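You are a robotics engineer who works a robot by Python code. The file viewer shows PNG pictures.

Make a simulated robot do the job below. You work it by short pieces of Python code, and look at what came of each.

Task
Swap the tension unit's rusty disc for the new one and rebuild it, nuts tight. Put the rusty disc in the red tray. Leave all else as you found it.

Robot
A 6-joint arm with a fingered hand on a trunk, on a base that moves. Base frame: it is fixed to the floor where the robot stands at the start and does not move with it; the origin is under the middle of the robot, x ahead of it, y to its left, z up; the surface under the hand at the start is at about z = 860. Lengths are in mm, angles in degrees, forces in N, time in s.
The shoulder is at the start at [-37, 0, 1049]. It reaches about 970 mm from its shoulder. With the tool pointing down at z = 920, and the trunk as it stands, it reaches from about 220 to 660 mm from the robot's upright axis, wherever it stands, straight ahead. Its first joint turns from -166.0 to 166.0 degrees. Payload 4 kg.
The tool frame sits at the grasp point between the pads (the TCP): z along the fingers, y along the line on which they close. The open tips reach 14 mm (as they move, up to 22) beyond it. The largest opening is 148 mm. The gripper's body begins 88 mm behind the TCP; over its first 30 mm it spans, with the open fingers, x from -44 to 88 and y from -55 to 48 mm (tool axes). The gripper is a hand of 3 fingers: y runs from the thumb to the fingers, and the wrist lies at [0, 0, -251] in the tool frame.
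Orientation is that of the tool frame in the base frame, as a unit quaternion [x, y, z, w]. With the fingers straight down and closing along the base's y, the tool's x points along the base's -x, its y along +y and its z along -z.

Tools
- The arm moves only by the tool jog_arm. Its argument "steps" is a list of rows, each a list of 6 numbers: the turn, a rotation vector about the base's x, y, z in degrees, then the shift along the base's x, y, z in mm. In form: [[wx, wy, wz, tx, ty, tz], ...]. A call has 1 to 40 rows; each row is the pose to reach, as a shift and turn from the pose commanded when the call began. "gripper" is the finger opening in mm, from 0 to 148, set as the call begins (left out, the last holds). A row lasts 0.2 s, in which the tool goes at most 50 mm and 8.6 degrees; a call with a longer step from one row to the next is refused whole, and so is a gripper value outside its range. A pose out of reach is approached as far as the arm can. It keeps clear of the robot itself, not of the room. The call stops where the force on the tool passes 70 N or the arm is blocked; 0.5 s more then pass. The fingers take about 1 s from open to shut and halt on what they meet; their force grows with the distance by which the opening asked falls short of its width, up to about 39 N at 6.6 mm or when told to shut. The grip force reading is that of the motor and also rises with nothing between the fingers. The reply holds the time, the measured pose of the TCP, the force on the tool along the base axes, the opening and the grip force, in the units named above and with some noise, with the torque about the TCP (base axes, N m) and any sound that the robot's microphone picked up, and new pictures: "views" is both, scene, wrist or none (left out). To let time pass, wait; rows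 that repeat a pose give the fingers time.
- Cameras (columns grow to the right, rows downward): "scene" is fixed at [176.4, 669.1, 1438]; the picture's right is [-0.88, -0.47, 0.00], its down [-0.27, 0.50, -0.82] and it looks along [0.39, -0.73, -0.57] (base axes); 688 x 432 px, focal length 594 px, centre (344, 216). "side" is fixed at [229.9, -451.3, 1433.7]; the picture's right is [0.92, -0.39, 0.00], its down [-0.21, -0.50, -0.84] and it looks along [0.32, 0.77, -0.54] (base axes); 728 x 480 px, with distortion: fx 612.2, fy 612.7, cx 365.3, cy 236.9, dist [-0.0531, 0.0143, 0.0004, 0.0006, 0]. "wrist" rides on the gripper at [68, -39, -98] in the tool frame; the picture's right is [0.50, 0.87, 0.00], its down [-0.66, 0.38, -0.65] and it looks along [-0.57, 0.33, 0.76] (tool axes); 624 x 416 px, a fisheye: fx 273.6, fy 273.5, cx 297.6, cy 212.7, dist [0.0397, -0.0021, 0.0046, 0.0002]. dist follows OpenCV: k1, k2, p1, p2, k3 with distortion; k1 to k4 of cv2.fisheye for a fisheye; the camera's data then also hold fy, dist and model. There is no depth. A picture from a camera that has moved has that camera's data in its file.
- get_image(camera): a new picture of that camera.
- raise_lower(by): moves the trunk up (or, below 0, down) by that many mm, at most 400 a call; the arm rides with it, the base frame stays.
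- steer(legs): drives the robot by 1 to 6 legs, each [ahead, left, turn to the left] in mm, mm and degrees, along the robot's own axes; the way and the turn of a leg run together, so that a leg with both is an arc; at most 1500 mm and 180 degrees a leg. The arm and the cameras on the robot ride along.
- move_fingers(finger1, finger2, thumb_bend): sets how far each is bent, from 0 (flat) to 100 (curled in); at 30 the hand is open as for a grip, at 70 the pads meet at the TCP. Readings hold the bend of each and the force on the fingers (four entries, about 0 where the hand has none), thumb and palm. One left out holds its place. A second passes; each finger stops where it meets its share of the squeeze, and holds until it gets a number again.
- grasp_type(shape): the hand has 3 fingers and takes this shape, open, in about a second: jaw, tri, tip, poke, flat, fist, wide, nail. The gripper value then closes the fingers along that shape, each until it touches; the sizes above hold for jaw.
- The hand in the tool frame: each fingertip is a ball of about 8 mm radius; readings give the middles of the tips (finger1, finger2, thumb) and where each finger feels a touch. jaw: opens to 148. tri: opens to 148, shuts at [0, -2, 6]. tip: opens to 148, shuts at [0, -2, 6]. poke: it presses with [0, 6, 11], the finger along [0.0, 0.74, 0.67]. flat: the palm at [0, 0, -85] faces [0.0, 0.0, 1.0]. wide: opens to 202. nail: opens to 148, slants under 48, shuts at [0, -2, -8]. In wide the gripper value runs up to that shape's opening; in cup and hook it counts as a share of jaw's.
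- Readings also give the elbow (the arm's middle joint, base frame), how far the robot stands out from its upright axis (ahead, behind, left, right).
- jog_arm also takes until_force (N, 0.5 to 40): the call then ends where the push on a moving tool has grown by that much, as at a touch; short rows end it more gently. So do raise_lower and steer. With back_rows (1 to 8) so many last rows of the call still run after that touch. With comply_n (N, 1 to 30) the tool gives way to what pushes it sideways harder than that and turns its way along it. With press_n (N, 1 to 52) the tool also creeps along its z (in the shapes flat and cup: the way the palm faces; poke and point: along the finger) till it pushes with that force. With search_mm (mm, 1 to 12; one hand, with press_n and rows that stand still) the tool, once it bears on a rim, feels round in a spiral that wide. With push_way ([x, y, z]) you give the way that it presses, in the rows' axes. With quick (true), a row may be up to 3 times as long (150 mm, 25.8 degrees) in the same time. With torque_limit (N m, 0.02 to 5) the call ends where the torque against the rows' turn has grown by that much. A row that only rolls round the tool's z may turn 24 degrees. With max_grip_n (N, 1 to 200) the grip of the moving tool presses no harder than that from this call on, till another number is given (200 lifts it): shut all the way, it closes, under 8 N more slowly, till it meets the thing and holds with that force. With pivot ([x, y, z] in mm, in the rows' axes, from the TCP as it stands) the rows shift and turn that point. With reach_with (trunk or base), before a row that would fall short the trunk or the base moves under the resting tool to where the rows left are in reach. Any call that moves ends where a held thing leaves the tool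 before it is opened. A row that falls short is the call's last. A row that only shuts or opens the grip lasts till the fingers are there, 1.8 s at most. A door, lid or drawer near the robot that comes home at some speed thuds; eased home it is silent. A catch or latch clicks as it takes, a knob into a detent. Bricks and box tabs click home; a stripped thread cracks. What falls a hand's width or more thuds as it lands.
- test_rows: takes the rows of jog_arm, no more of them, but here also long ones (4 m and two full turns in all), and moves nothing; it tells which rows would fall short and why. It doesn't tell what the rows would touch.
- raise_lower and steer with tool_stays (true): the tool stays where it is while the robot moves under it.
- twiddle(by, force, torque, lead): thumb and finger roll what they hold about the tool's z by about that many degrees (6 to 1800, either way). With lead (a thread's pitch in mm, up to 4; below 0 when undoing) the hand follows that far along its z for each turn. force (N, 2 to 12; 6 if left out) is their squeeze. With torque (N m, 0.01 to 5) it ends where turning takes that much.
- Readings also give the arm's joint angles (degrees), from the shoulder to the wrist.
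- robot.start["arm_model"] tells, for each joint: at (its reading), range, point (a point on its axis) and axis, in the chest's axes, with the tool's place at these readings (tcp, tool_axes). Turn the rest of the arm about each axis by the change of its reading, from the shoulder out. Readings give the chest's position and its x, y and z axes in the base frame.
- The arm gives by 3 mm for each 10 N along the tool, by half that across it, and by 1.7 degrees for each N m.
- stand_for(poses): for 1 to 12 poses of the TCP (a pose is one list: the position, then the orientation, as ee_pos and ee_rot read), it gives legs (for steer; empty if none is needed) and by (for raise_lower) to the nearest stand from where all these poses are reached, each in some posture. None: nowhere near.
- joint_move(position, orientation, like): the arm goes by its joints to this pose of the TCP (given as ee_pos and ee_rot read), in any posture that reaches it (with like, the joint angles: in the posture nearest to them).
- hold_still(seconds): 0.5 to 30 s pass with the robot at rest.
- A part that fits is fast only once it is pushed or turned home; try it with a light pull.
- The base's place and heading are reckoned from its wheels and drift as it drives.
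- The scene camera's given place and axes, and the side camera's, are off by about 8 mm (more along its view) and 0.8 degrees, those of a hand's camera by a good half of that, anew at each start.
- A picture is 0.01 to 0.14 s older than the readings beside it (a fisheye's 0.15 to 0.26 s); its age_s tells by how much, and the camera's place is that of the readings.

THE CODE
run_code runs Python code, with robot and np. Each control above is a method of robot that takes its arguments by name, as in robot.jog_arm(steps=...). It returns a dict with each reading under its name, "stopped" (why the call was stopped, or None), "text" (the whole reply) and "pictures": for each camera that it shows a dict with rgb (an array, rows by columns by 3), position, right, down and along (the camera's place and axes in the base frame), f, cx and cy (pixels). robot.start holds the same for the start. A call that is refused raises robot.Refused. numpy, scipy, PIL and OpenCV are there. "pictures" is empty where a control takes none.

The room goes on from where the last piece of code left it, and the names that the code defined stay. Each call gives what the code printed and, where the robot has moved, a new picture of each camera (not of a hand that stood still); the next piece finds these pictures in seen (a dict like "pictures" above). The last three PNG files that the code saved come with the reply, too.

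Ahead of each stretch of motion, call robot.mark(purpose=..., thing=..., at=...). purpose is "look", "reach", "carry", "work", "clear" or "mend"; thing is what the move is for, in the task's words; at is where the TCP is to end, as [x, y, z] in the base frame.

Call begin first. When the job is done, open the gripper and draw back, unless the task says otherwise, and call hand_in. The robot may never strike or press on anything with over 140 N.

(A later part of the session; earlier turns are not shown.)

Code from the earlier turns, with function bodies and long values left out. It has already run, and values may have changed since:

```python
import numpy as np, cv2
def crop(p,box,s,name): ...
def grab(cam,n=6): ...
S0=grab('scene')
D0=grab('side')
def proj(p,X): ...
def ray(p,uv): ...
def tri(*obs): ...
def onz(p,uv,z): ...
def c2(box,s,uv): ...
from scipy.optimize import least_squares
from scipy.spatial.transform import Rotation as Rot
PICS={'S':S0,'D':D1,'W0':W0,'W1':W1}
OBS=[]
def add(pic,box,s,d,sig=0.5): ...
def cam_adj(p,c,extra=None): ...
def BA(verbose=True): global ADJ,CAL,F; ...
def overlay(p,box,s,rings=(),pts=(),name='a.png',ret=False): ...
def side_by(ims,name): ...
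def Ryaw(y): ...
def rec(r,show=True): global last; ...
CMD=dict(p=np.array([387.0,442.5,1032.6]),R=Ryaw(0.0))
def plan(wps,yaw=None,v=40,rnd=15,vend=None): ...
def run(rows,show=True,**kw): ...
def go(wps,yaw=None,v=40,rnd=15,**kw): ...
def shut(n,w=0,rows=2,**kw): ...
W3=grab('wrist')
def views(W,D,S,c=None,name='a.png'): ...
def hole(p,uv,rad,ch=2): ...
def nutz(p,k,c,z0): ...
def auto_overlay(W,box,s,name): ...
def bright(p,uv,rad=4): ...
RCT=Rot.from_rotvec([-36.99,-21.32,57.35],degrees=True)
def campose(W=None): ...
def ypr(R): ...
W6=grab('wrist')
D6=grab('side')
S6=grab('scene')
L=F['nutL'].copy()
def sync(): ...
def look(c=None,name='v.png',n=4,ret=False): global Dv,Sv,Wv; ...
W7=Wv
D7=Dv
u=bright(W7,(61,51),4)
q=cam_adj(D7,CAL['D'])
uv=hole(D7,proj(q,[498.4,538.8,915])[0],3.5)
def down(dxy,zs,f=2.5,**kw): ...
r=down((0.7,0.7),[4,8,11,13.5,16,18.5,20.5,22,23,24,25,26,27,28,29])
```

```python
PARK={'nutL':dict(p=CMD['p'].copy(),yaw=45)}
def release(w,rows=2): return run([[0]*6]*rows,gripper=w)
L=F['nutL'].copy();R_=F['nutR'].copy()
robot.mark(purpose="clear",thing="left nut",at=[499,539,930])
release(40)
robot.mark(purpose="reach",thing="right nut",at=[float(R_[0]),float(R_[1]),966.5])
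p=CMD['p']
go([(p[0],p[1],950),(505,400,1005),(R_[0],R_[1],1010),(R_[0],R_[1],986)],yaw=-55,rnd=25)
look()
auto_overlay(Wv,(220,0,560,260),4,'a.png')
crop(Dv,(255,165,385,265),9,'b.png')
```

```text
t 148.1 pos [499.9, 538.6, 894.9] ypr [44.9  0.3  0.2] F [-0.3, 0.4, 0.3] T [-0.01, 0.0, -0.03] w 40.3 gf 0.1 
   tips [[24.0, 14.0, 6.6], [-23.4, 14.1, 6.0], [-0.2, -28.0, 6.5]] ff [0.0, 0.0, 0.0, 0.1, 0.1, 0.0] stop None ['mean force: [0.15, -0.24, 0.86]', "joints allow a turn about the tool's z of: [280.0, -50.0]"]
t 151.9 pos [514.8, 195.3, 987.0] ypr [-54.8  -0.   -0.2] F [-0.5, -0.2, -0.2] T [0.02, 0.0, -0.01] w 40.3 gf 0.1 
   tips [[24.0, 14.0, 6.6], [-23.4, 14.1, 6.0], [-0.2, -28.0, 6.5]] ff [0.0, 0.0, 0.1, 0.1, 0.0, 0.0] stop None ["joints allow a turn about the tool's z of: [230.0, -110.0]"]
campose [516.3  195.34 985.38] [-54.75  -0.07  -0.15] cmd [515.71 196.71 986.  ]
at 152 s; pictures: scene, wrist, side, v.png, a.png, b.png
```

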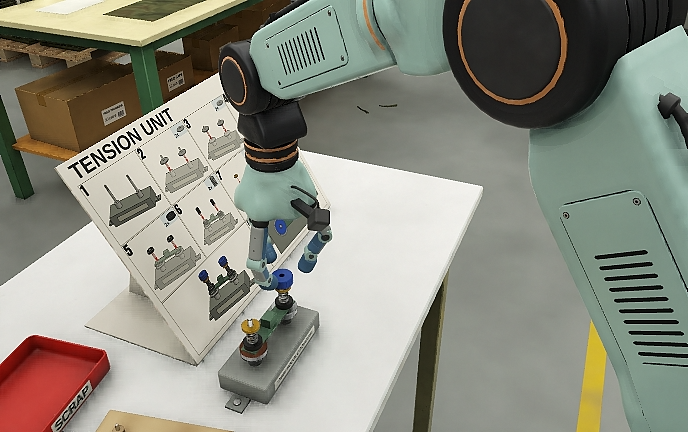

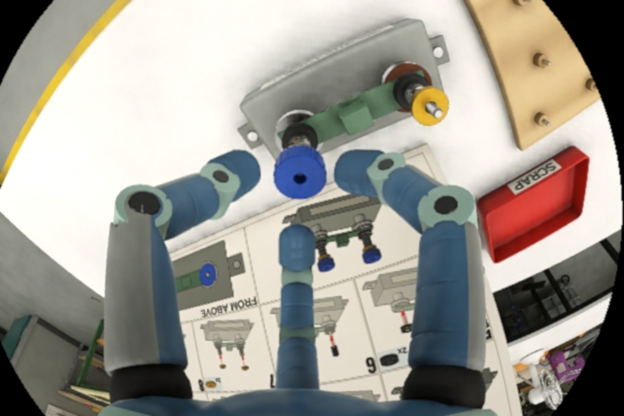

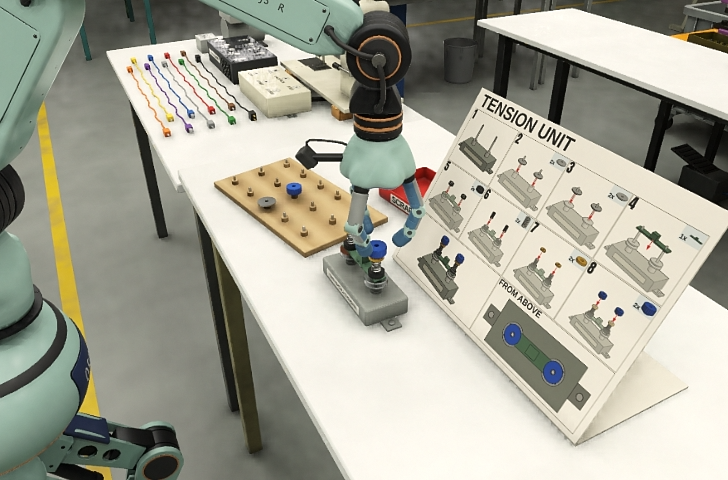

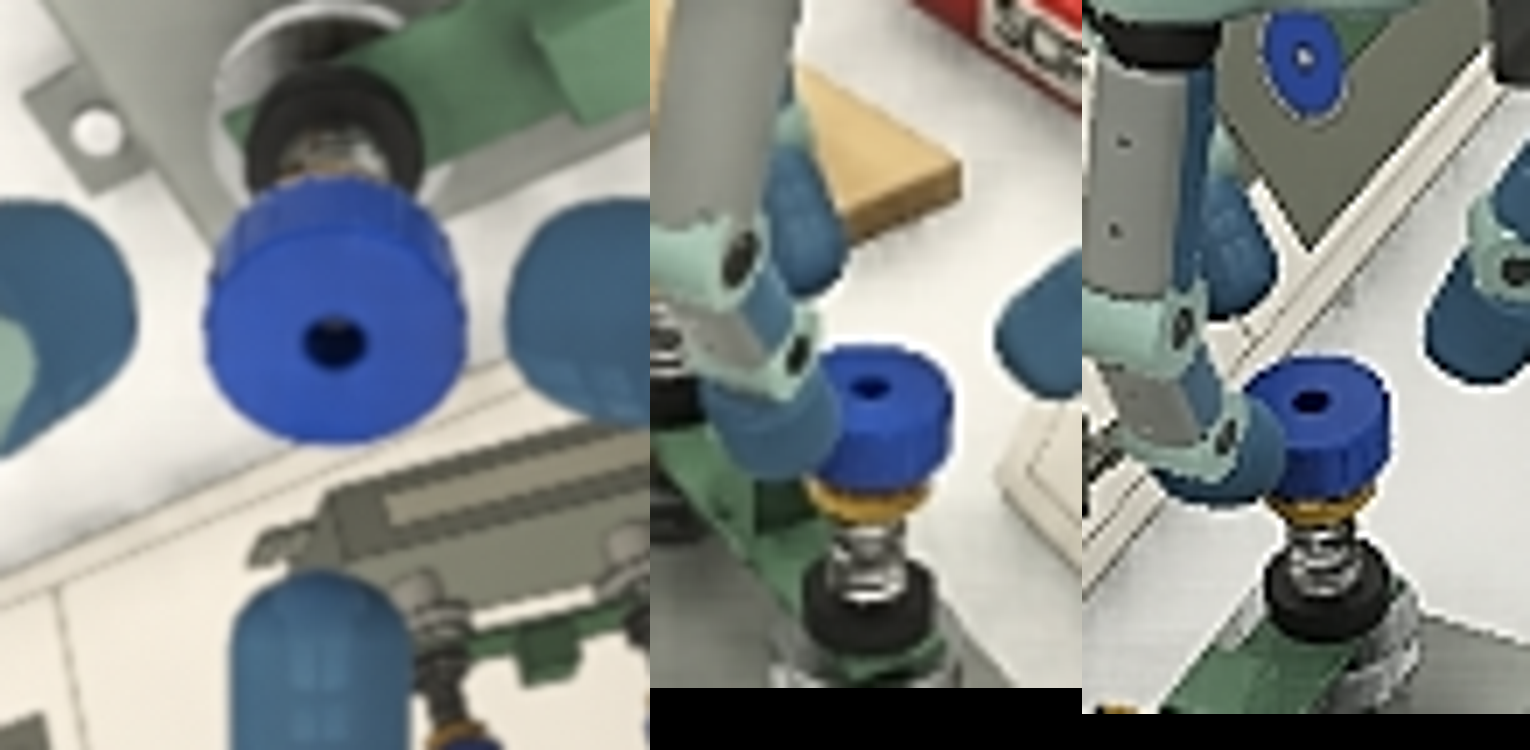

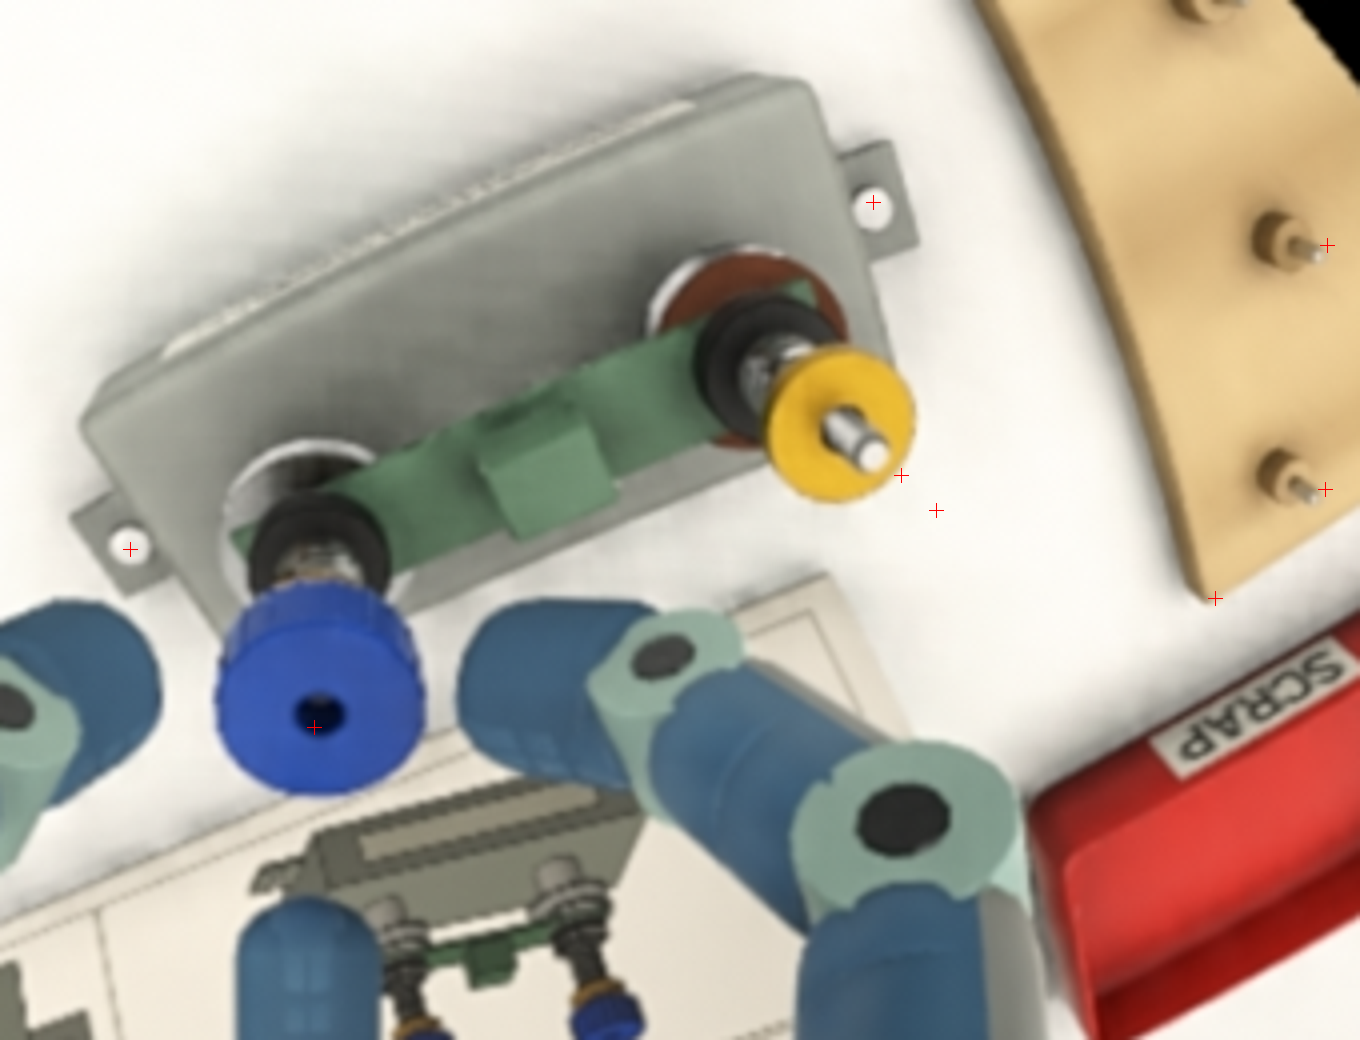

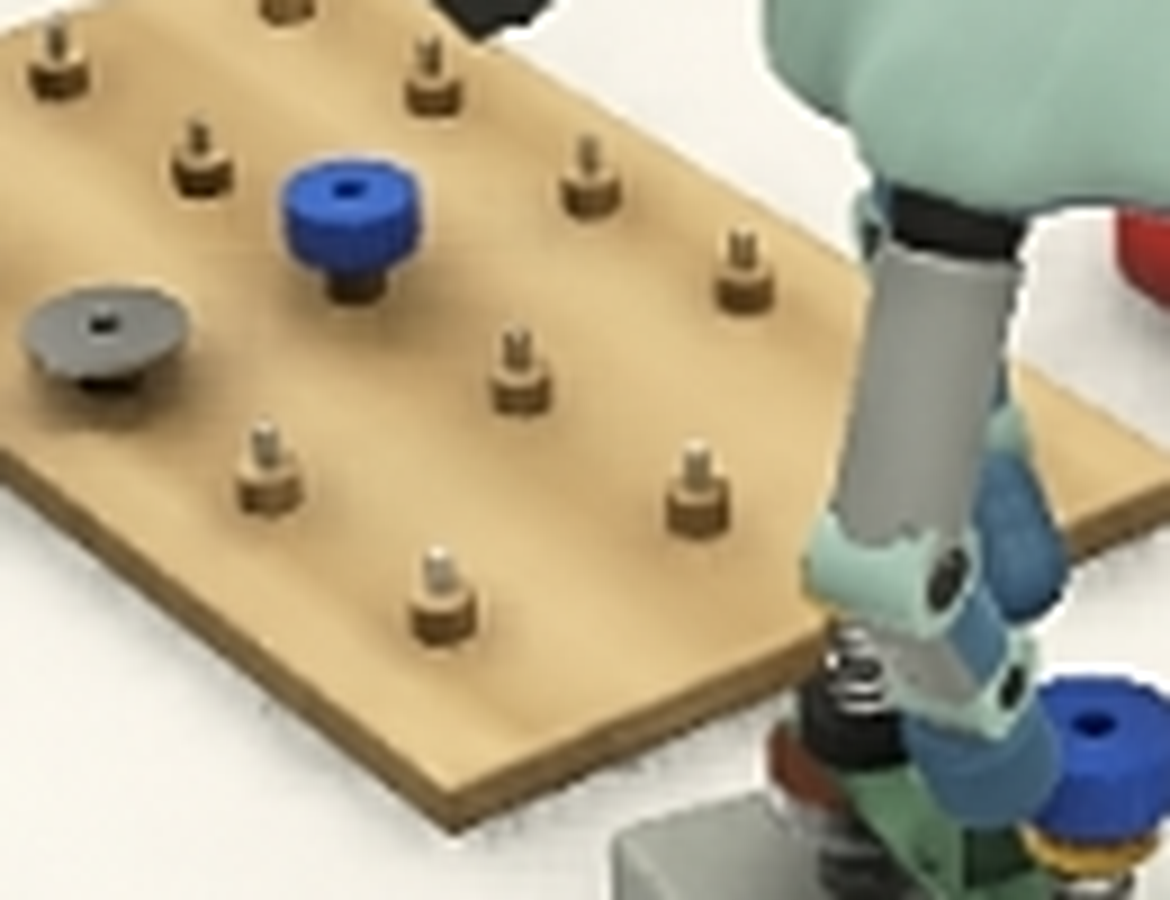

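```python
W8=Wv;PICS['W8']=W8
add('W8',(220,0),4,dict(nutR=(320,714),scrR=(129,546),scrL=(872,209),studL=(873,456),p10=(1319,254),p20=(1311,495),b3=(1205,603)),.4)
# stud tip of the left stud in the fixed cameras
Sx=grab('scene',8)
OBS.append(('W5','studR',np.array(c2((170,0),7,(386,231))),.4))
import inspect
def BA(verbose=True):
    global CAL,F,ADJ,EX
    names=sorted({o[1] for o in OBS});wp=[k for k in PICS if k[0]=='W']
    X0=[]
    for n in names:
        ob=[(PICS[o[0]],o[2]) for o in OBS if o[1]==n]
        X0.append(F[n] if n in F else (tri(*ob)[0] if len(ob)>1 else onz(ob[0][0],ob[0][1],958)))
    x0=np.r_[np.zeros(18+6*len(wp)),np.ravel(X0)]
    def un(x):
        cal=dict(W=x[:6],D=x[6:12],S=x[12:18]);ex={k:x[18+6*i:24+6*i] for i,k in enumerate(wp)}
        f=dict(zip(names,x[18+6*len(wp):].reshape(-1,3)))
        adj={k:cam_adj(p,cal[k[0]],ex.get(k)) for k,p in PICS.items()}
        return cal,ex,f,adj
    G=[(i,j) for i in range(2) for j in range(5) if (i,j)!=(0,2)]
    def res(x):
        cal,ex,f,adj=un(x);r=[]
        for k in PICS:
            ob=[o for o in OBS if o[0]==k]
            if ob: r.append(((proj(adj[k],[f[o[1]] for o in ob])-np.array([o[2] for o in ob]))/np.array([o[3] for o in ob])[:,None]).ravel())
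        r.append(cal['W']/[3,3,3,.3,.3,.3]);r.append(cal['D']/[7,7,10,.6,.6,.6]);r.append(cal['S']/[7,7,14,.6,.6,.6])
        for k in wp: r.append(ex[k]/([6,6,1,.1,.1,.4] if k=='W0' else [1,1,1,.1,.1,.1]))
        for grp in (['p%d%d'%(i,j) for i in range(3) for j in range(5)],['b0','b1','b2','b3'],['scrL','scrR'],['nutL','nutR'],['studL','studR']):
            z=np.array([f[n][2] for n in grp if n in f]);r.append((z-z.mean())/.15)
        for s in 'LR': r.append((f['nut'+s]-f['stud'+s])[:2]/.2)
        # regular 60 mm grid of the near two rows, 80 mm between the studs
        P=np.array([f['p%d%d'%g][:2] for g in G]);Q=np.array(G,float)*60;P=P-P.mean(0);Q=Q-Q.mean(0)
        a=np.arctan2((Q[:,0]*P[:,1]-Q[:,1]*P[:,0]).sum(),(Q*P).sum());c,s=np.cos(a),np.sin(a)
        r.append(((P-Q@np.array([[c,s],[-s,c]]))/.15).ravel())
        r.append([(np.linalg.norm(f['studL']-f['studR'])-80)/.15,(np.linalg.norm(f['p20']-f['p21'])-80)/.15])
        return np.concatenate(r)
    s=least_squares(res,x0,loss='soft_l1',f_scale=2)
    CAL,EX,F,ADJ=un(s.x)
    print('cost',s.cost,len(s.fun))
    for k in CAL: print(k,CAL[k].round(2))
    if verbose:
        for k in EX: print(k,EX[k].round(2))
        for n in names: print(n,F[n].round(1),max(round(float(np.linalg.norm(proj(ADJ[o[0]],F[n])[0]-o[2])),1) for o in OBS if o[1]==n))
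BA()
for k in ('W3','W6','W7'):
    n={'W3':'nutL','W6':'n6','W7':'n7'}[k];W=ADJ[k];Rc=np.c_[W['right'],W['down'],W['along']];print(k,(Rc.T@(F[n]-W['position'])).round(2))
```

```text
cost 42.049081481196005 322
W [ 0.95 -1.73 -0.28 -0.13  0.12 -0.24]
D [-2.1  -0.46  6.19  0.25  0.07  0.1 ]
S [  3.47  -5.15 -20.23   0.76  -0.08   0.24]
W0 [-1.77  5.23  0.32  0.07 -0.   -0.07]
W1 [ 0.58  0.8  -1.1   0.05 -0.01 -0.02]
W2 [ 0.13  0.29 -0.78 -0.04  0.01  0.04]
W5 [ 0.29  0.38 -0.29  0.05 -0.02 -0.05]
W3 [ 0.32 -0.06 -0.99 -0.   -0.01 -0.08]
W7 [-0.63 -0.82  1.19 -0.07  0.   -0.05]
W6 [ 0.23 -0.42 -0.29 -0.01 -0.   -0.  ]
W8 [-0.86 -0.36  3.26 -0.02  0.06  0.44]
b0 [459.4 355.9 867.3] 1.3
b1 [370.4 663.8 867.4] 0.3
b2 [542.1 715.7 867.4] 0.4
b3 [631.1 406.9 867.4] 1.0
disc [441.1 521.5 883.1] 0.8
n6 [510.5 276.6 974.9] 0.1
n7 [497.9 538.6 915.1] 0.2
nutL [509.9 276.8 965.9] 0.3
nutR [515.9 197.2 965.8] 0.4
p00 [474.9 406.9 885.9] 0.6
p01 [458.  464.4 885.9] 0.4
p03 [424.  579.5 885.9] 0.3
p04 [406.9 637.1 885.9] 0.4
p10 [532.5 423.9 886. ] 0.4
p11 [515.4 481.4 885.9] 0.3
p12 [498.5 538.9 885.9] 0.2
p13 [481.5 596.5 885.9] 0.5
p14 [464.5 654.1 885.9] 0.6
p20 [594.3 426.3 885.8] 0.8
p21 [571.7 503.1 885.9] 0.3
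p22 [556.3 555.9 885.9] 0.3
p23 [539.3 613.4 885.9] 0.6
p24 [522.  671.  885.9] 0.6
scrL [506.6 323.7 863.4] 0.5
scrR [519.6 149.5 863.4] 0.2
studL [509.8 276.8 960. ] 0.1
studR [516.  197.1 960. ] 0.2
W3 [ -0.33  -3.76 125.69]
W6 [ -0.38  -3.21 128.16]
W7 [ -0.55  -2.98 127.97]
at 152 s; pictures: none, as the robot has not moved
```

```python
r=rec(robot.hold_still(seconds=0.5))
W9=grab('wrist');p,R=campose(W9);print(p.round(2),ypr(R),W9['age_s'],W8['age_s'])
for W in (W8,W9): print(hole(W,(299.8,178.4),9),bright(W,c2((220,0),4,(873,456)),5),bright(W,c2((220,0),4,(129,546)),8))
```

```text
t 152.4 pos [514.9, 195.5, 987.3] ypr [-54.8  -0.   -0.2] F [0.5, -0.4, -0.1] T [0.01, -0.04, 0.02] w 40.3 gf 0.1 
   tips [[24.0, 14.0, 6.6], [-23.4, 14.1, 6.0], [-0.2, -28.0, 6.5]] ff [0.1, 0.1, 0.1, 0.1, 0.1, 0.0] stop None ['mean force: [0.11, 0.12, -0.04]']
[516.41 195.5  985.74] [-54.65  -0.1   -0.19] 0.219 0.21
[299.61329837 178.22502749] [437.88304011 113.47755102] [251.65017012 135.93844726]
[298.5207613  182.48832394] [439.20606951 114.87689672] [250.75159236 138.07585408]
at 152 s; pictures: scene, wrist, side
```

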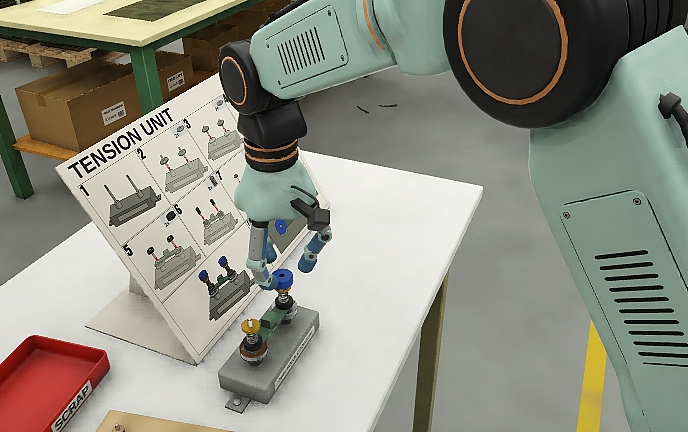

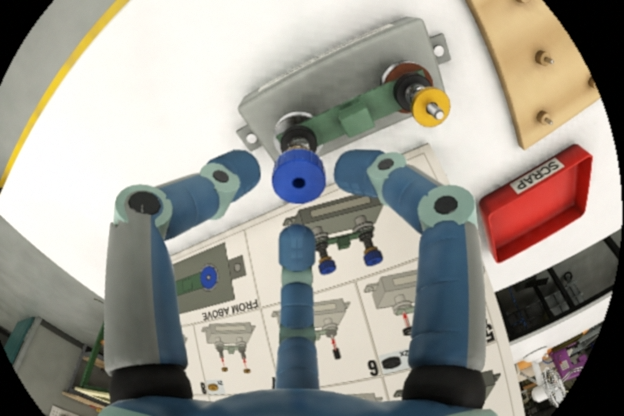

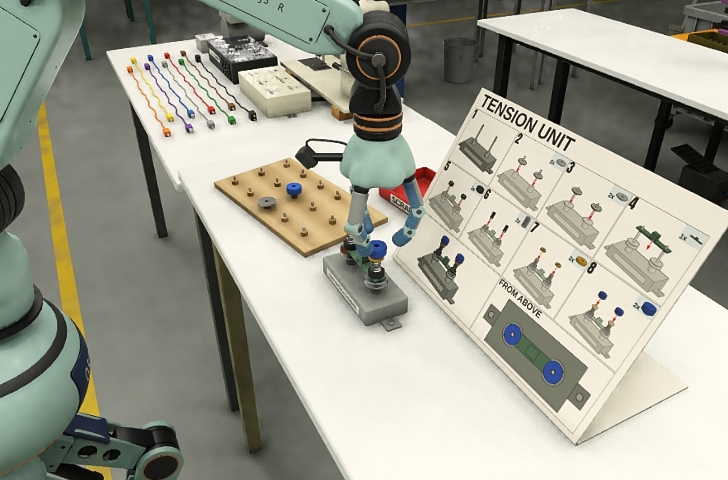

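```python
OBS[:]=[o for o in OBS if o[1] not in('n6','n7')]
for n in('n6','n7'): F.pop(n,None)
PICS.pop('W6');PICS['W9']=W9
STALE={'W1','W2','W7','W8'}
def autoobs(key,names,W=None,sig=.4,add_=True):
    W=PICS[key] if W is None else W;pp=cam_adj(W,CAL['W']);out={}
    for n in names:
        u0=proj(pp,F[n])[0]
        if not(6<u0[0]<618 and 6<u0[1]<410): continue
        u=hole(W,u0,9) if n[:3]=='nut' else bright(W,u0,8 if n[:3]=='scr' else 5)
        out[n]=u
        if add_: OBS.append((key,n,u,sig))
    print({n:(u-proj(pp,F[n])[0]).round(1).tolist() for n,u in out.items()})
    return out
autoobs('W9',['nutR','scrL','scrR','studL','p10','p20'])
src=inspect.getsource(BA) if False else None
def exsig(k): return [6,6,.5,.07,.07,.4] if k=='W0' else ([2,2,4,.3,.3,.6] if k in STALE else [.4,.4,.4,.07,.07,.07])
def BA(verbose=True):
    global CAL,F,ADJ,EX
    names=sorted({o[1] for o in OBS});wp=[k for k in PICS if k[0]=='W']
    X0=[]
    for n in names:
        ob=[(PICS[o[0]],o[2]) for o in OBS if o[1]==n]
        X0.append(F[n] if n in F else (tri(*ob)[0] if len(ob)>1 else onz(ob[0][0],ob[0][1],958)))
    x0=np.r_[CAL['W'],CAL['D'],CAL['S'],np.ravel([EX.get(k,np.zeros(6)) for k in wp]),np.ravel(X0)]
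    def un(x):
        cal=dict(W=x[:6],D=x[6:12],S=x[12:18]);ex={k:x[18+6*i:24+6*i] for i,k in enumerate(wp)}
        f=dict(zip(names,x[18+6*len(wp):].reshape(-1,3)))
        adj={k:cam_adj(p,cal[k[0]],ex.get(k)) for k,p in PICS.items()}
        return cal,ex,f,adj
    G=[(i,j) for i in range(2) for j in range(5) if (i,j)!=(0,2)]
    def res(x):
        cal,ex,f,adj=un(x);r=[]
        for k in PICS:
            ob=[o for o in OBS if o[0]==k]
            if ob: r.append(((proj(adj[k],[f[o[1]] for o in ob])-np.array([o[2] for o in ob]))/np.array([o[3] for o in ob])[:,None]).ravel())
        r.append(cal['W']/[3,3,3,.3,.3,.3]);r.append(cal['D']/[7,7,10,.6,.6,.6]);r.append(cal['S']/[7,7,14,.6,.6,.6])
        for k in wp: r.append(ex[k]/exsig(k))
        for grp in (['p%d%d'%(i,j) for i in range(3) for j in range(5)],['b0','b1','b2','b3'],['scrL','scrR'],['nutL','nutR'],['studL','studR']):
            z=np.array([f[n][2] for n in grp if n in f]);r.append((z-z.mean())/.15)
        for s in 'LR': r.append((f['nut'+s]-f['stud'+s])[:2]/.2)
        P=np.array([f['p%d%d'%g][:2] for g in G]);Q=np.array(G,float)*60;P=P-P.mean(0);Q=Q-Q.mean(0)
        a=np.arctan2((Q[:,0]*P[:,1]-Q[:,1]*P[:,0]).sum(),(Q*P).sum());c,s=np.cos(a),np.sin(a)
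        r.append(((P-Q@np.array([[c,s],[-s,c]]))/.15).ravel())
        r.append([(np.linalg.norm(f['studL']-f['studR'])-80)/.15,(np.linalg.norm(f['p20']-f['p21'])-80)/.15])
        return np.concatenate(r)
    s=least_squares(res,x0,loss='soft_l1',f_scale=2)
    CAL,EX,F,ADJ=un(s.x)
    print('cost',s.cost,len(s.fun))
    for k in CAL: print(k,CAL[k].round(2))
    for k in EX: print(k,EX[k].round(2))
    if verbose:
        for n in names: print(n,F[n].round(1),max(round(float(np.linalg.norm(proj(ADJ[o[0]],F[n])[0]-o[2])),1) for o in OBS if o[1]==n))
BA()
W=ADJ['W3'];Rc=np.c_[W['right'],W['down'],W['along']];print((Rc.T@(F['nutL']-W['position'])).round(2))
p,R=campose(W3);print(R.inv().apply(F['nutL']-p),p)
```

```text
{'nutR': [-0.4, 2.2], 'scrL': [0.1, 0.0], 'scrR': [-0.4, 1.3], 'studL': [-0.7, 1.4], 'p10': [0.4, 0.1], 'p20': [0.5, 0.6]}
cost 28.688920884621275 324
W [ 0.46 -1.98 -0.57 -0.26  0.11 -0.13]
D [-1.09  0.46  6.23  0.33  0.02  0.09]
S [  3.73  -6.11 -20.26   0.76  -0.08   0.24]
W0 [-1.47  4.97  0.14  0.04 -0.01  0.05]
W1 [ 0.39  0.75 -0.51 -0.01  0.01  0.05]
W2 [ 0.28  0.1   0.03 -0.07  0.07  0.16]
W5 [ 0.06 -0.03  0.12  0.03  0.    0.03]
W3 [ 0.18 -0.16 -0.12 -0.03 -0.   -0.04]
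W7 [-0.99 -0.62  2.49 -0.31  0.07 -0.03]
W8 [-0.5  -1.23  4.09  0.03  0.13  0.7 ]
W9 [-0.19  0.21 -0.17  0.01  0.02  0.  ]
b0 [459.3 355.3 868.4] 1.4
b1 [370.4 663.2 868.4] 0.3
b2 [542.1 715.3 868.4] 0.5
b3 [630.8 406.4 868.5] 0.8
disc [441.  521.  884.2] 0.7
nutL [509.8 276.1 966.6] 0.4
nutR [515.9 196.4 966.6] 0.3
p00 [474.6 406.3 887. ] 0.4
p01 [457.7 463.9 887. ] 0.4
p03 [423.9 579.  887. ] 0.3
p04 [406.9 636.6 887. ] 0.4
p10 [532.3 423.3 887. ] 0.4
p11 [515.3 480.8 887. ] 0.4
p12 [498.4 538.4 887. ] 0.2
p13 [481.5 595.9 887. ] 0.5
p14 [464.5 653.5 887. ] 0.5
p20 [594.1 425.7 886.9] 0.7
p21 [571.5 502.5 887. ] 0.3
p22 [556.1 555.2 887. ] 0.2
p23 [539.2 612.7 887. ] 0.5
p24 [522.  670.5 887. ] 0.5
scrL [506.4 323.2 864.3] 0.6
scrR [519.8 148.8 864.3] 0.4
studL [509.8 276.1 960.5] 0.2
studR [516.  196.4 960.6] 0.2
[ -0.31  -3.68 126.33]
[ 0.48790369 -0.67228164  0.28316022] [510.63642  276.111915 966.897615]
at 152 s; pictures: none, as the robot has not moved
```

```python
TA=np.array([-0.35,-3.62,126.33])
def campose(W=None):
    if W is None: W=robot.get_image(camera='wrist')['pictures']['wrist']
    q=cam_adj(W,CAL['W']);Rc=np.c_[q['right'],q['down'],q['along']]
    return q['position']+Rc@TA, Rot.from_matrix(np.c_[W['right'],W['down'],W['along']])*RCT.inv()
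def go(wps,yaw=None,v=40,rnd=15,settle=0,**kw):
    rows=plan(wps,yaw,v,rnd);rows+= [rows[-1]]*settle
    return run(rows,**kw)
L=F['studL'].copy();R_=F['studR'].copy()
sync();print(CMD['p'],ypr(CMD['R']))
go([(R_[0],R_[1],966.4)],yaw=-55,v=15)
print(campose()[0])
robot.mark(purpose="work",thing="right nut",at=[float(R_[0]),float(R_[1]),972])
r=rec(robot.twiddle(by=-1800,lead=-1.0,force=8))
look();print(nutz(Dv,'D',R_,r['ee_pos'][2]-1),nutz(Sv,'S',R_,r['ee_pos'][2]-1),nutz(D0,'D',R_,966.5),nutz(S0,'S',R_,966.5))
```

```text
[515.42838814 195.71341298 985.58940306] [-54.65  -0.1   -0.19]
t 153.1 pos [516.5, 195.3, 966.7] ypr [-55.2   0.2   0.4] F [-1.3, -0.1, 0.3] T [0.01, 0.01, 0.01] w 40.3 gf 0.1 
   tips [[24.0, 14.0, 6.6], [-23.4, 14.1, 6.0], [-0.2, -28.0, 6.5]] ff [0.0, 0.0, 0.0, 0.0, 0.0, 0.1] stop None ["joints allow a turn about the tool's z of: [230.0, -110.0]"]
[515.79055092 195.79150636 966.74052645]
t 226.2 pos [516.1, 196.5, 969.5] ypr [34.2  0.6  0.7] F [-0.6, -0.3, 0.9] T [0.03, -0.01, 0.0] w 32.6 gf 0.2 
   tips [[20.9, 11.5, 6.4], [-20.9, 11.8, 6.2], [-0.3, -24.8, 5.9]] ff [0.0, 0.1, 0.0, 0.0, 0.0, 0.0] stop None ['mean force: [-0.18, -0.2, -0.37]', 'fingers rolled: -990.0', 'strokes: 7']
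campose [515.3  195.51 967.6 ] [34.17  0.65  0.66] cmd [516.04 196.37 966.4 ]
(np.float64(969.0), np.float64(0.05)) (np.float64(969.1), np.float64(0.03)) (np.float64(966.3), np.float64(0.03)) (np.float64(966.3), np.float64(0.01))
at 226 s; pictures: scene, wrist, side, v.png
```

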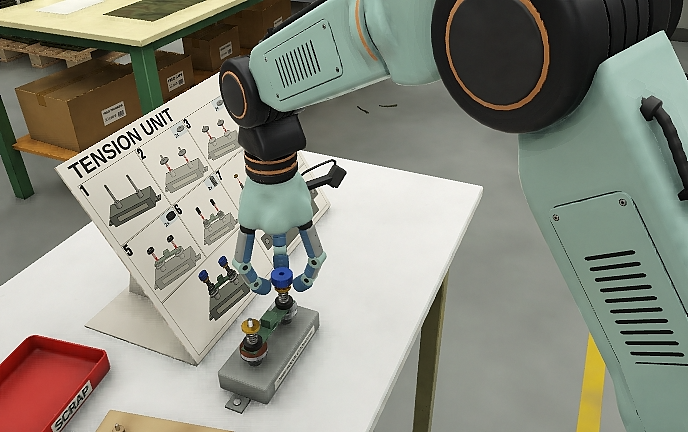

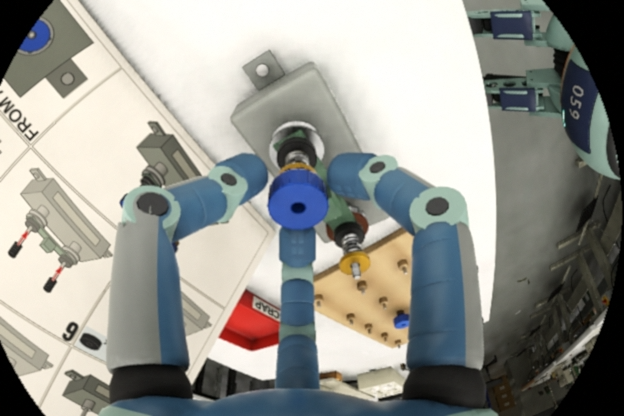

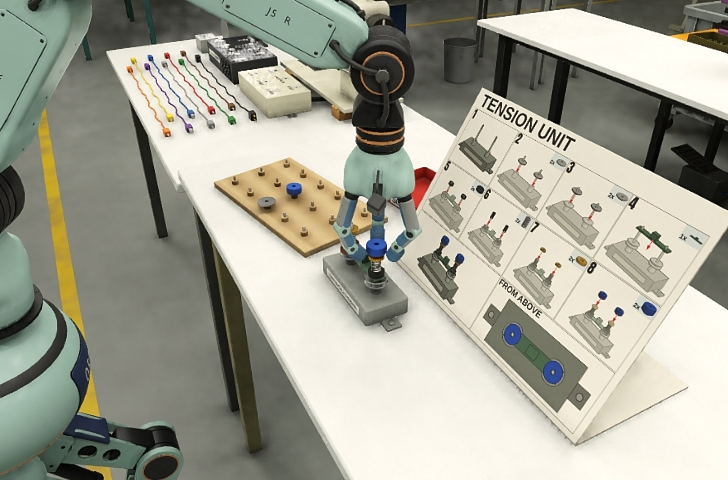

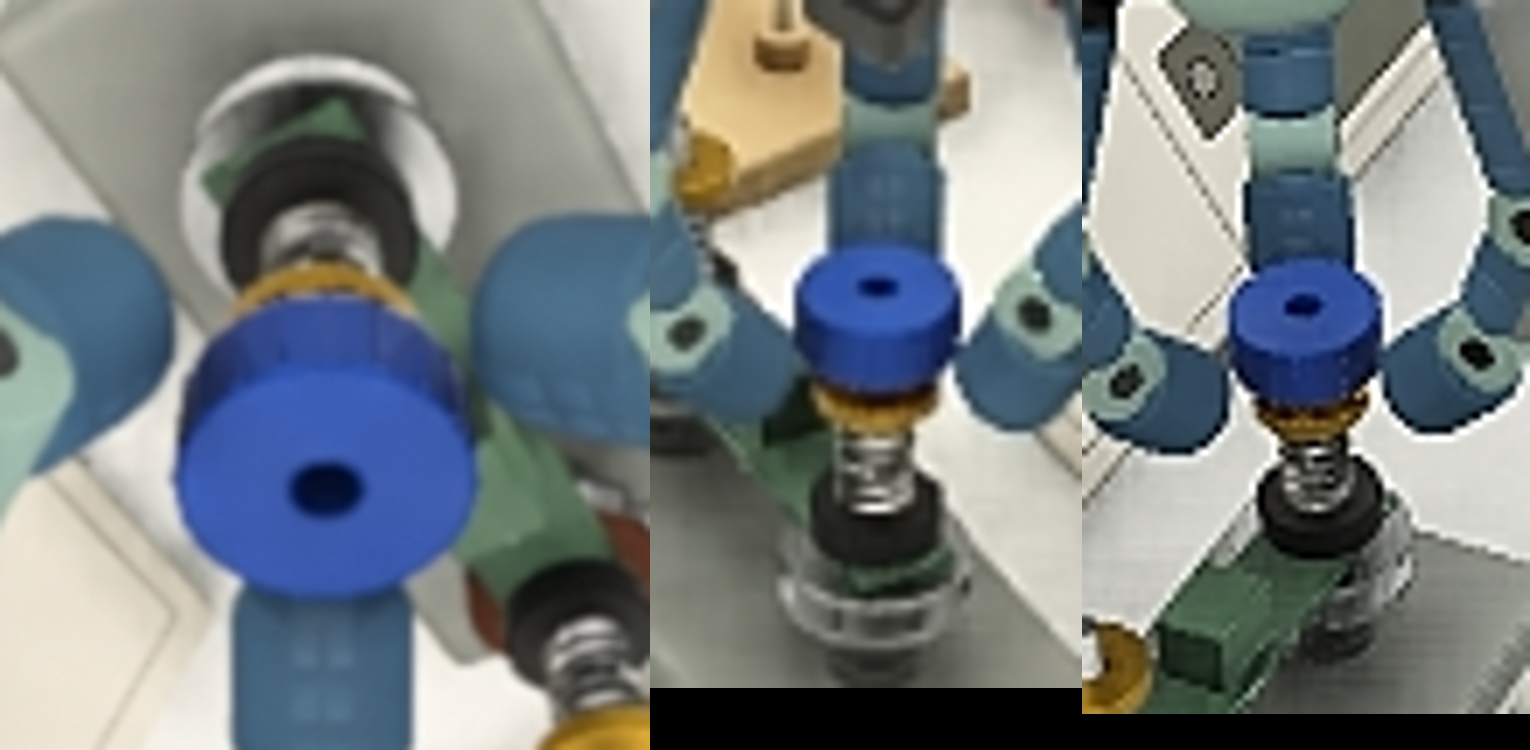

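```python
W10=Wv
r=rec(robot.twiddle(by=-1080,lead=-1.0,force=6))
look();print(nutz(Dv,'D',R_,r['ee_pos'][2]-1),nutz(Sv,'S',R_,r['ee_pos'][2]-1))
```

```text
t 268.5 pos [515.2, 195.2, 974.3] ypr [34.4  0.9  0.7] F [-0.7, 0.2, -0.4] T [-0.04, 0.04, 0.02] w 24.7 gf 3.9 
   tips [[17.0, 10.1, 6.4], [-16.5, 10.2, 5.9], [0.4, -19.8, 4.6]] ff [3.7, 4.3, 0.1, 0.1, 3.8, 0.0] stop it has come off its thread and is still held ['touch: [[11.5, 5.8, 6.6], [-10.7, 7.1, 6.0], [0.4, -14.4, 4.6]]', 'fingers rolled: -540.0', 'strokes: 4', 'stopped: it has come off its thread and is still held']
campose [514.41 197.34 974.3 ] [34.23  0.95  0.48] cmd [516.04 196.37 966.4 ]
(np.float64(975.65), np.float64(0.15)) (np.float64(976.1), np.float64(0.04))
at 268 s; pictures: scene, wrist, side, v.png
```

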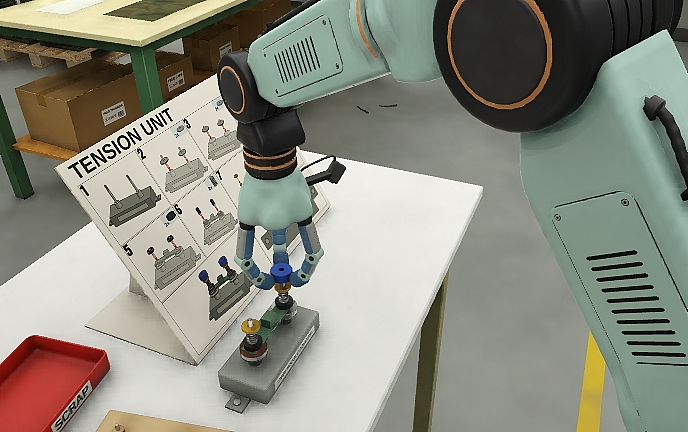

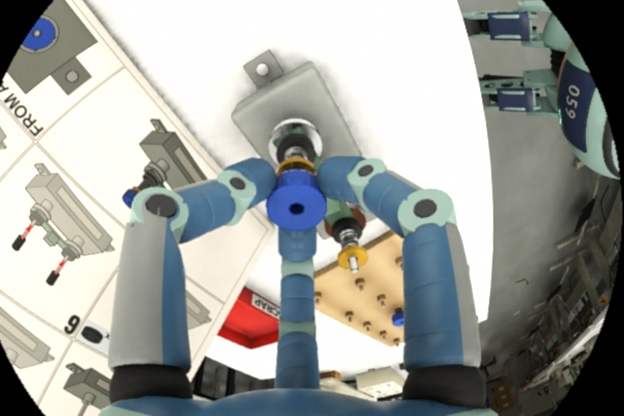

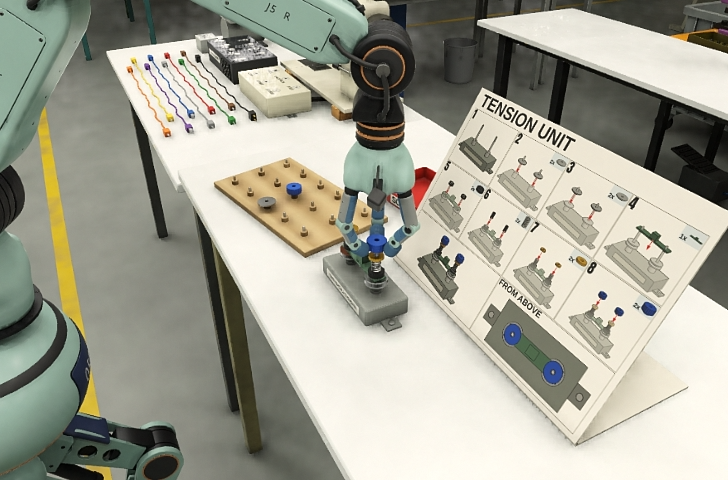

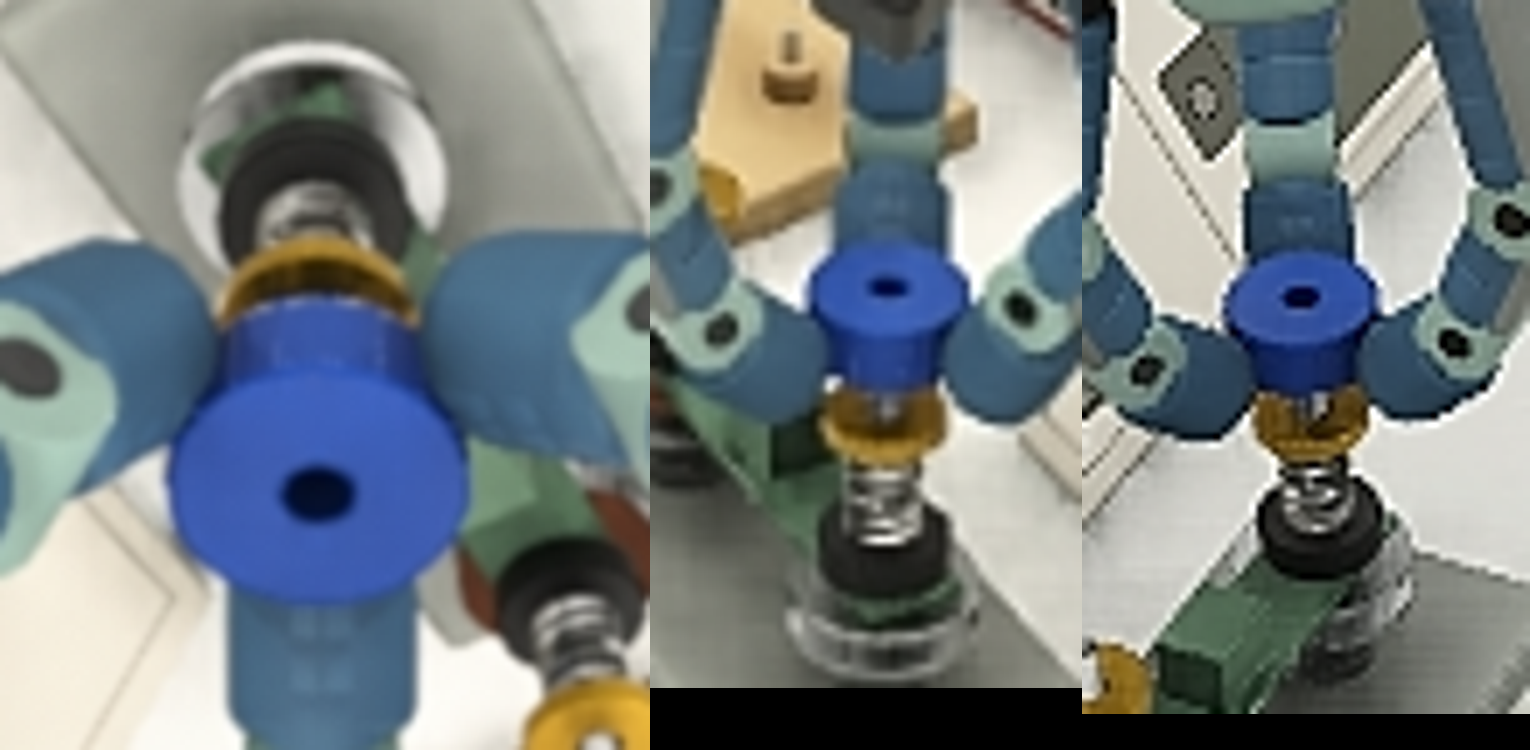

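```python
def pnp(W,names,extra={},show=True):
    pp=cam_adj(W,CAL['W']);ob=dict(extra)
    for n in names:
        u0=proj(pp,F[n])[0]
        if not(6<u0[0]<618 and 6<u0[1]<410): continue
        ob[n]=hole(W,u0,9) if n[:3]=='nut' else bright(W,u0,8 if n[:3]=='scr' else 5)
    X=np.array([F[n] for n in ob]);U=np.array(list(ob.values()))
    def res(e): return np.r_[((proj(cam_adj(W,CAL['W'],e),X)-U)/.4).ravel(),e/[1.2,1.2,1.2,.1,.1,.1]]
    s=least_squares(res,np.zeros(6),loss='soft_l1',f_scale=1.5)
    q=cam_adj(W,CAL['W'],s.x);tcp=q['position']+np.c_[q['right'],q['down'],q['along']]@TA
    if show: print('pnp',tcp.round(2),'corr',s.x.round(2),dict(zip(ob,np.linalg.norm(proj(q,X)-U,axis=1).round(1).tolist())))
    return tcp,q
W11=Wv
pnp(W10,['scrR','studL']);t,q=pnp(W11,['scrR','studL'])
print(hole(W11,(296.5,208),10),hole(W10,(298,207),10))
sync();CMD['p']=t
pg=F['p22']
robot.mark(purpose="carry",thing="right nut",at=[float(pg[0]),float(pg[1]),893])
go([(t[0],t[1],1005),(535,400,1005),(pg[0],pg[1],955),(pg[0],pg[1],912)],yaw=34,rnd=14,settle=2)
look();t,q=pnp(Wv,['p10','p11','p20','p21','p01','p00'])
auto_overlay(Wv,(100,0,500,330),3.2,'a.png')
```

```text
pnp [515.87 196.17 968.13] corr [ 0.54  0.63  0.5   0.03  0.01 -0.04] {'scrR': 0.2, 'studL': 0.2}
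pnp [515.15 196.09 978.52] corr [ 0.67 -1.19  4.23  0.01  0.05 -0.13] {'scrR': 0.6, 'studL': 0.6}
[296.20052655 208.35235445] [297.73580103 207.34752953]
t 272.4 pos [556.7, 556.8, 908.0] ypr [34.3  0.4  0. ] F [0.4, -0.9, -0.3] T [0.02, -0.03, 0.0] w 24.6 gf 4.0 
   tips [[17.0, 10.1, 6.4], [-16.5, 10.2, 5.9], [0.4, -19.8, 4.6]] ff [3.8, 3.8, 0.0, 0.0, 3.6, 0.0] stop None ['mean force: [-0.01, 0.29, -0.03]', 'touch: [[12.4, 5.7, 5.8], [-11.9, 6.2, 5.8], [0.5, -14.3, 4.8]]', "joints allow a turn about the tool's z of: [270.0, -60.0]"]
campose [556.79 556.08 907.72] [3.431e+01 2.700e-01 2.000e-02] cmd [556.06 555.24 912.  ]
pnp [555.63 554.51 907.03] corr [-1.14 -1.54 -0.65 -0.02  0.02 -0.  ] {'p21': 0.1}
at 272 s; pictures: scene, wrist, side, v.png, a.png
```

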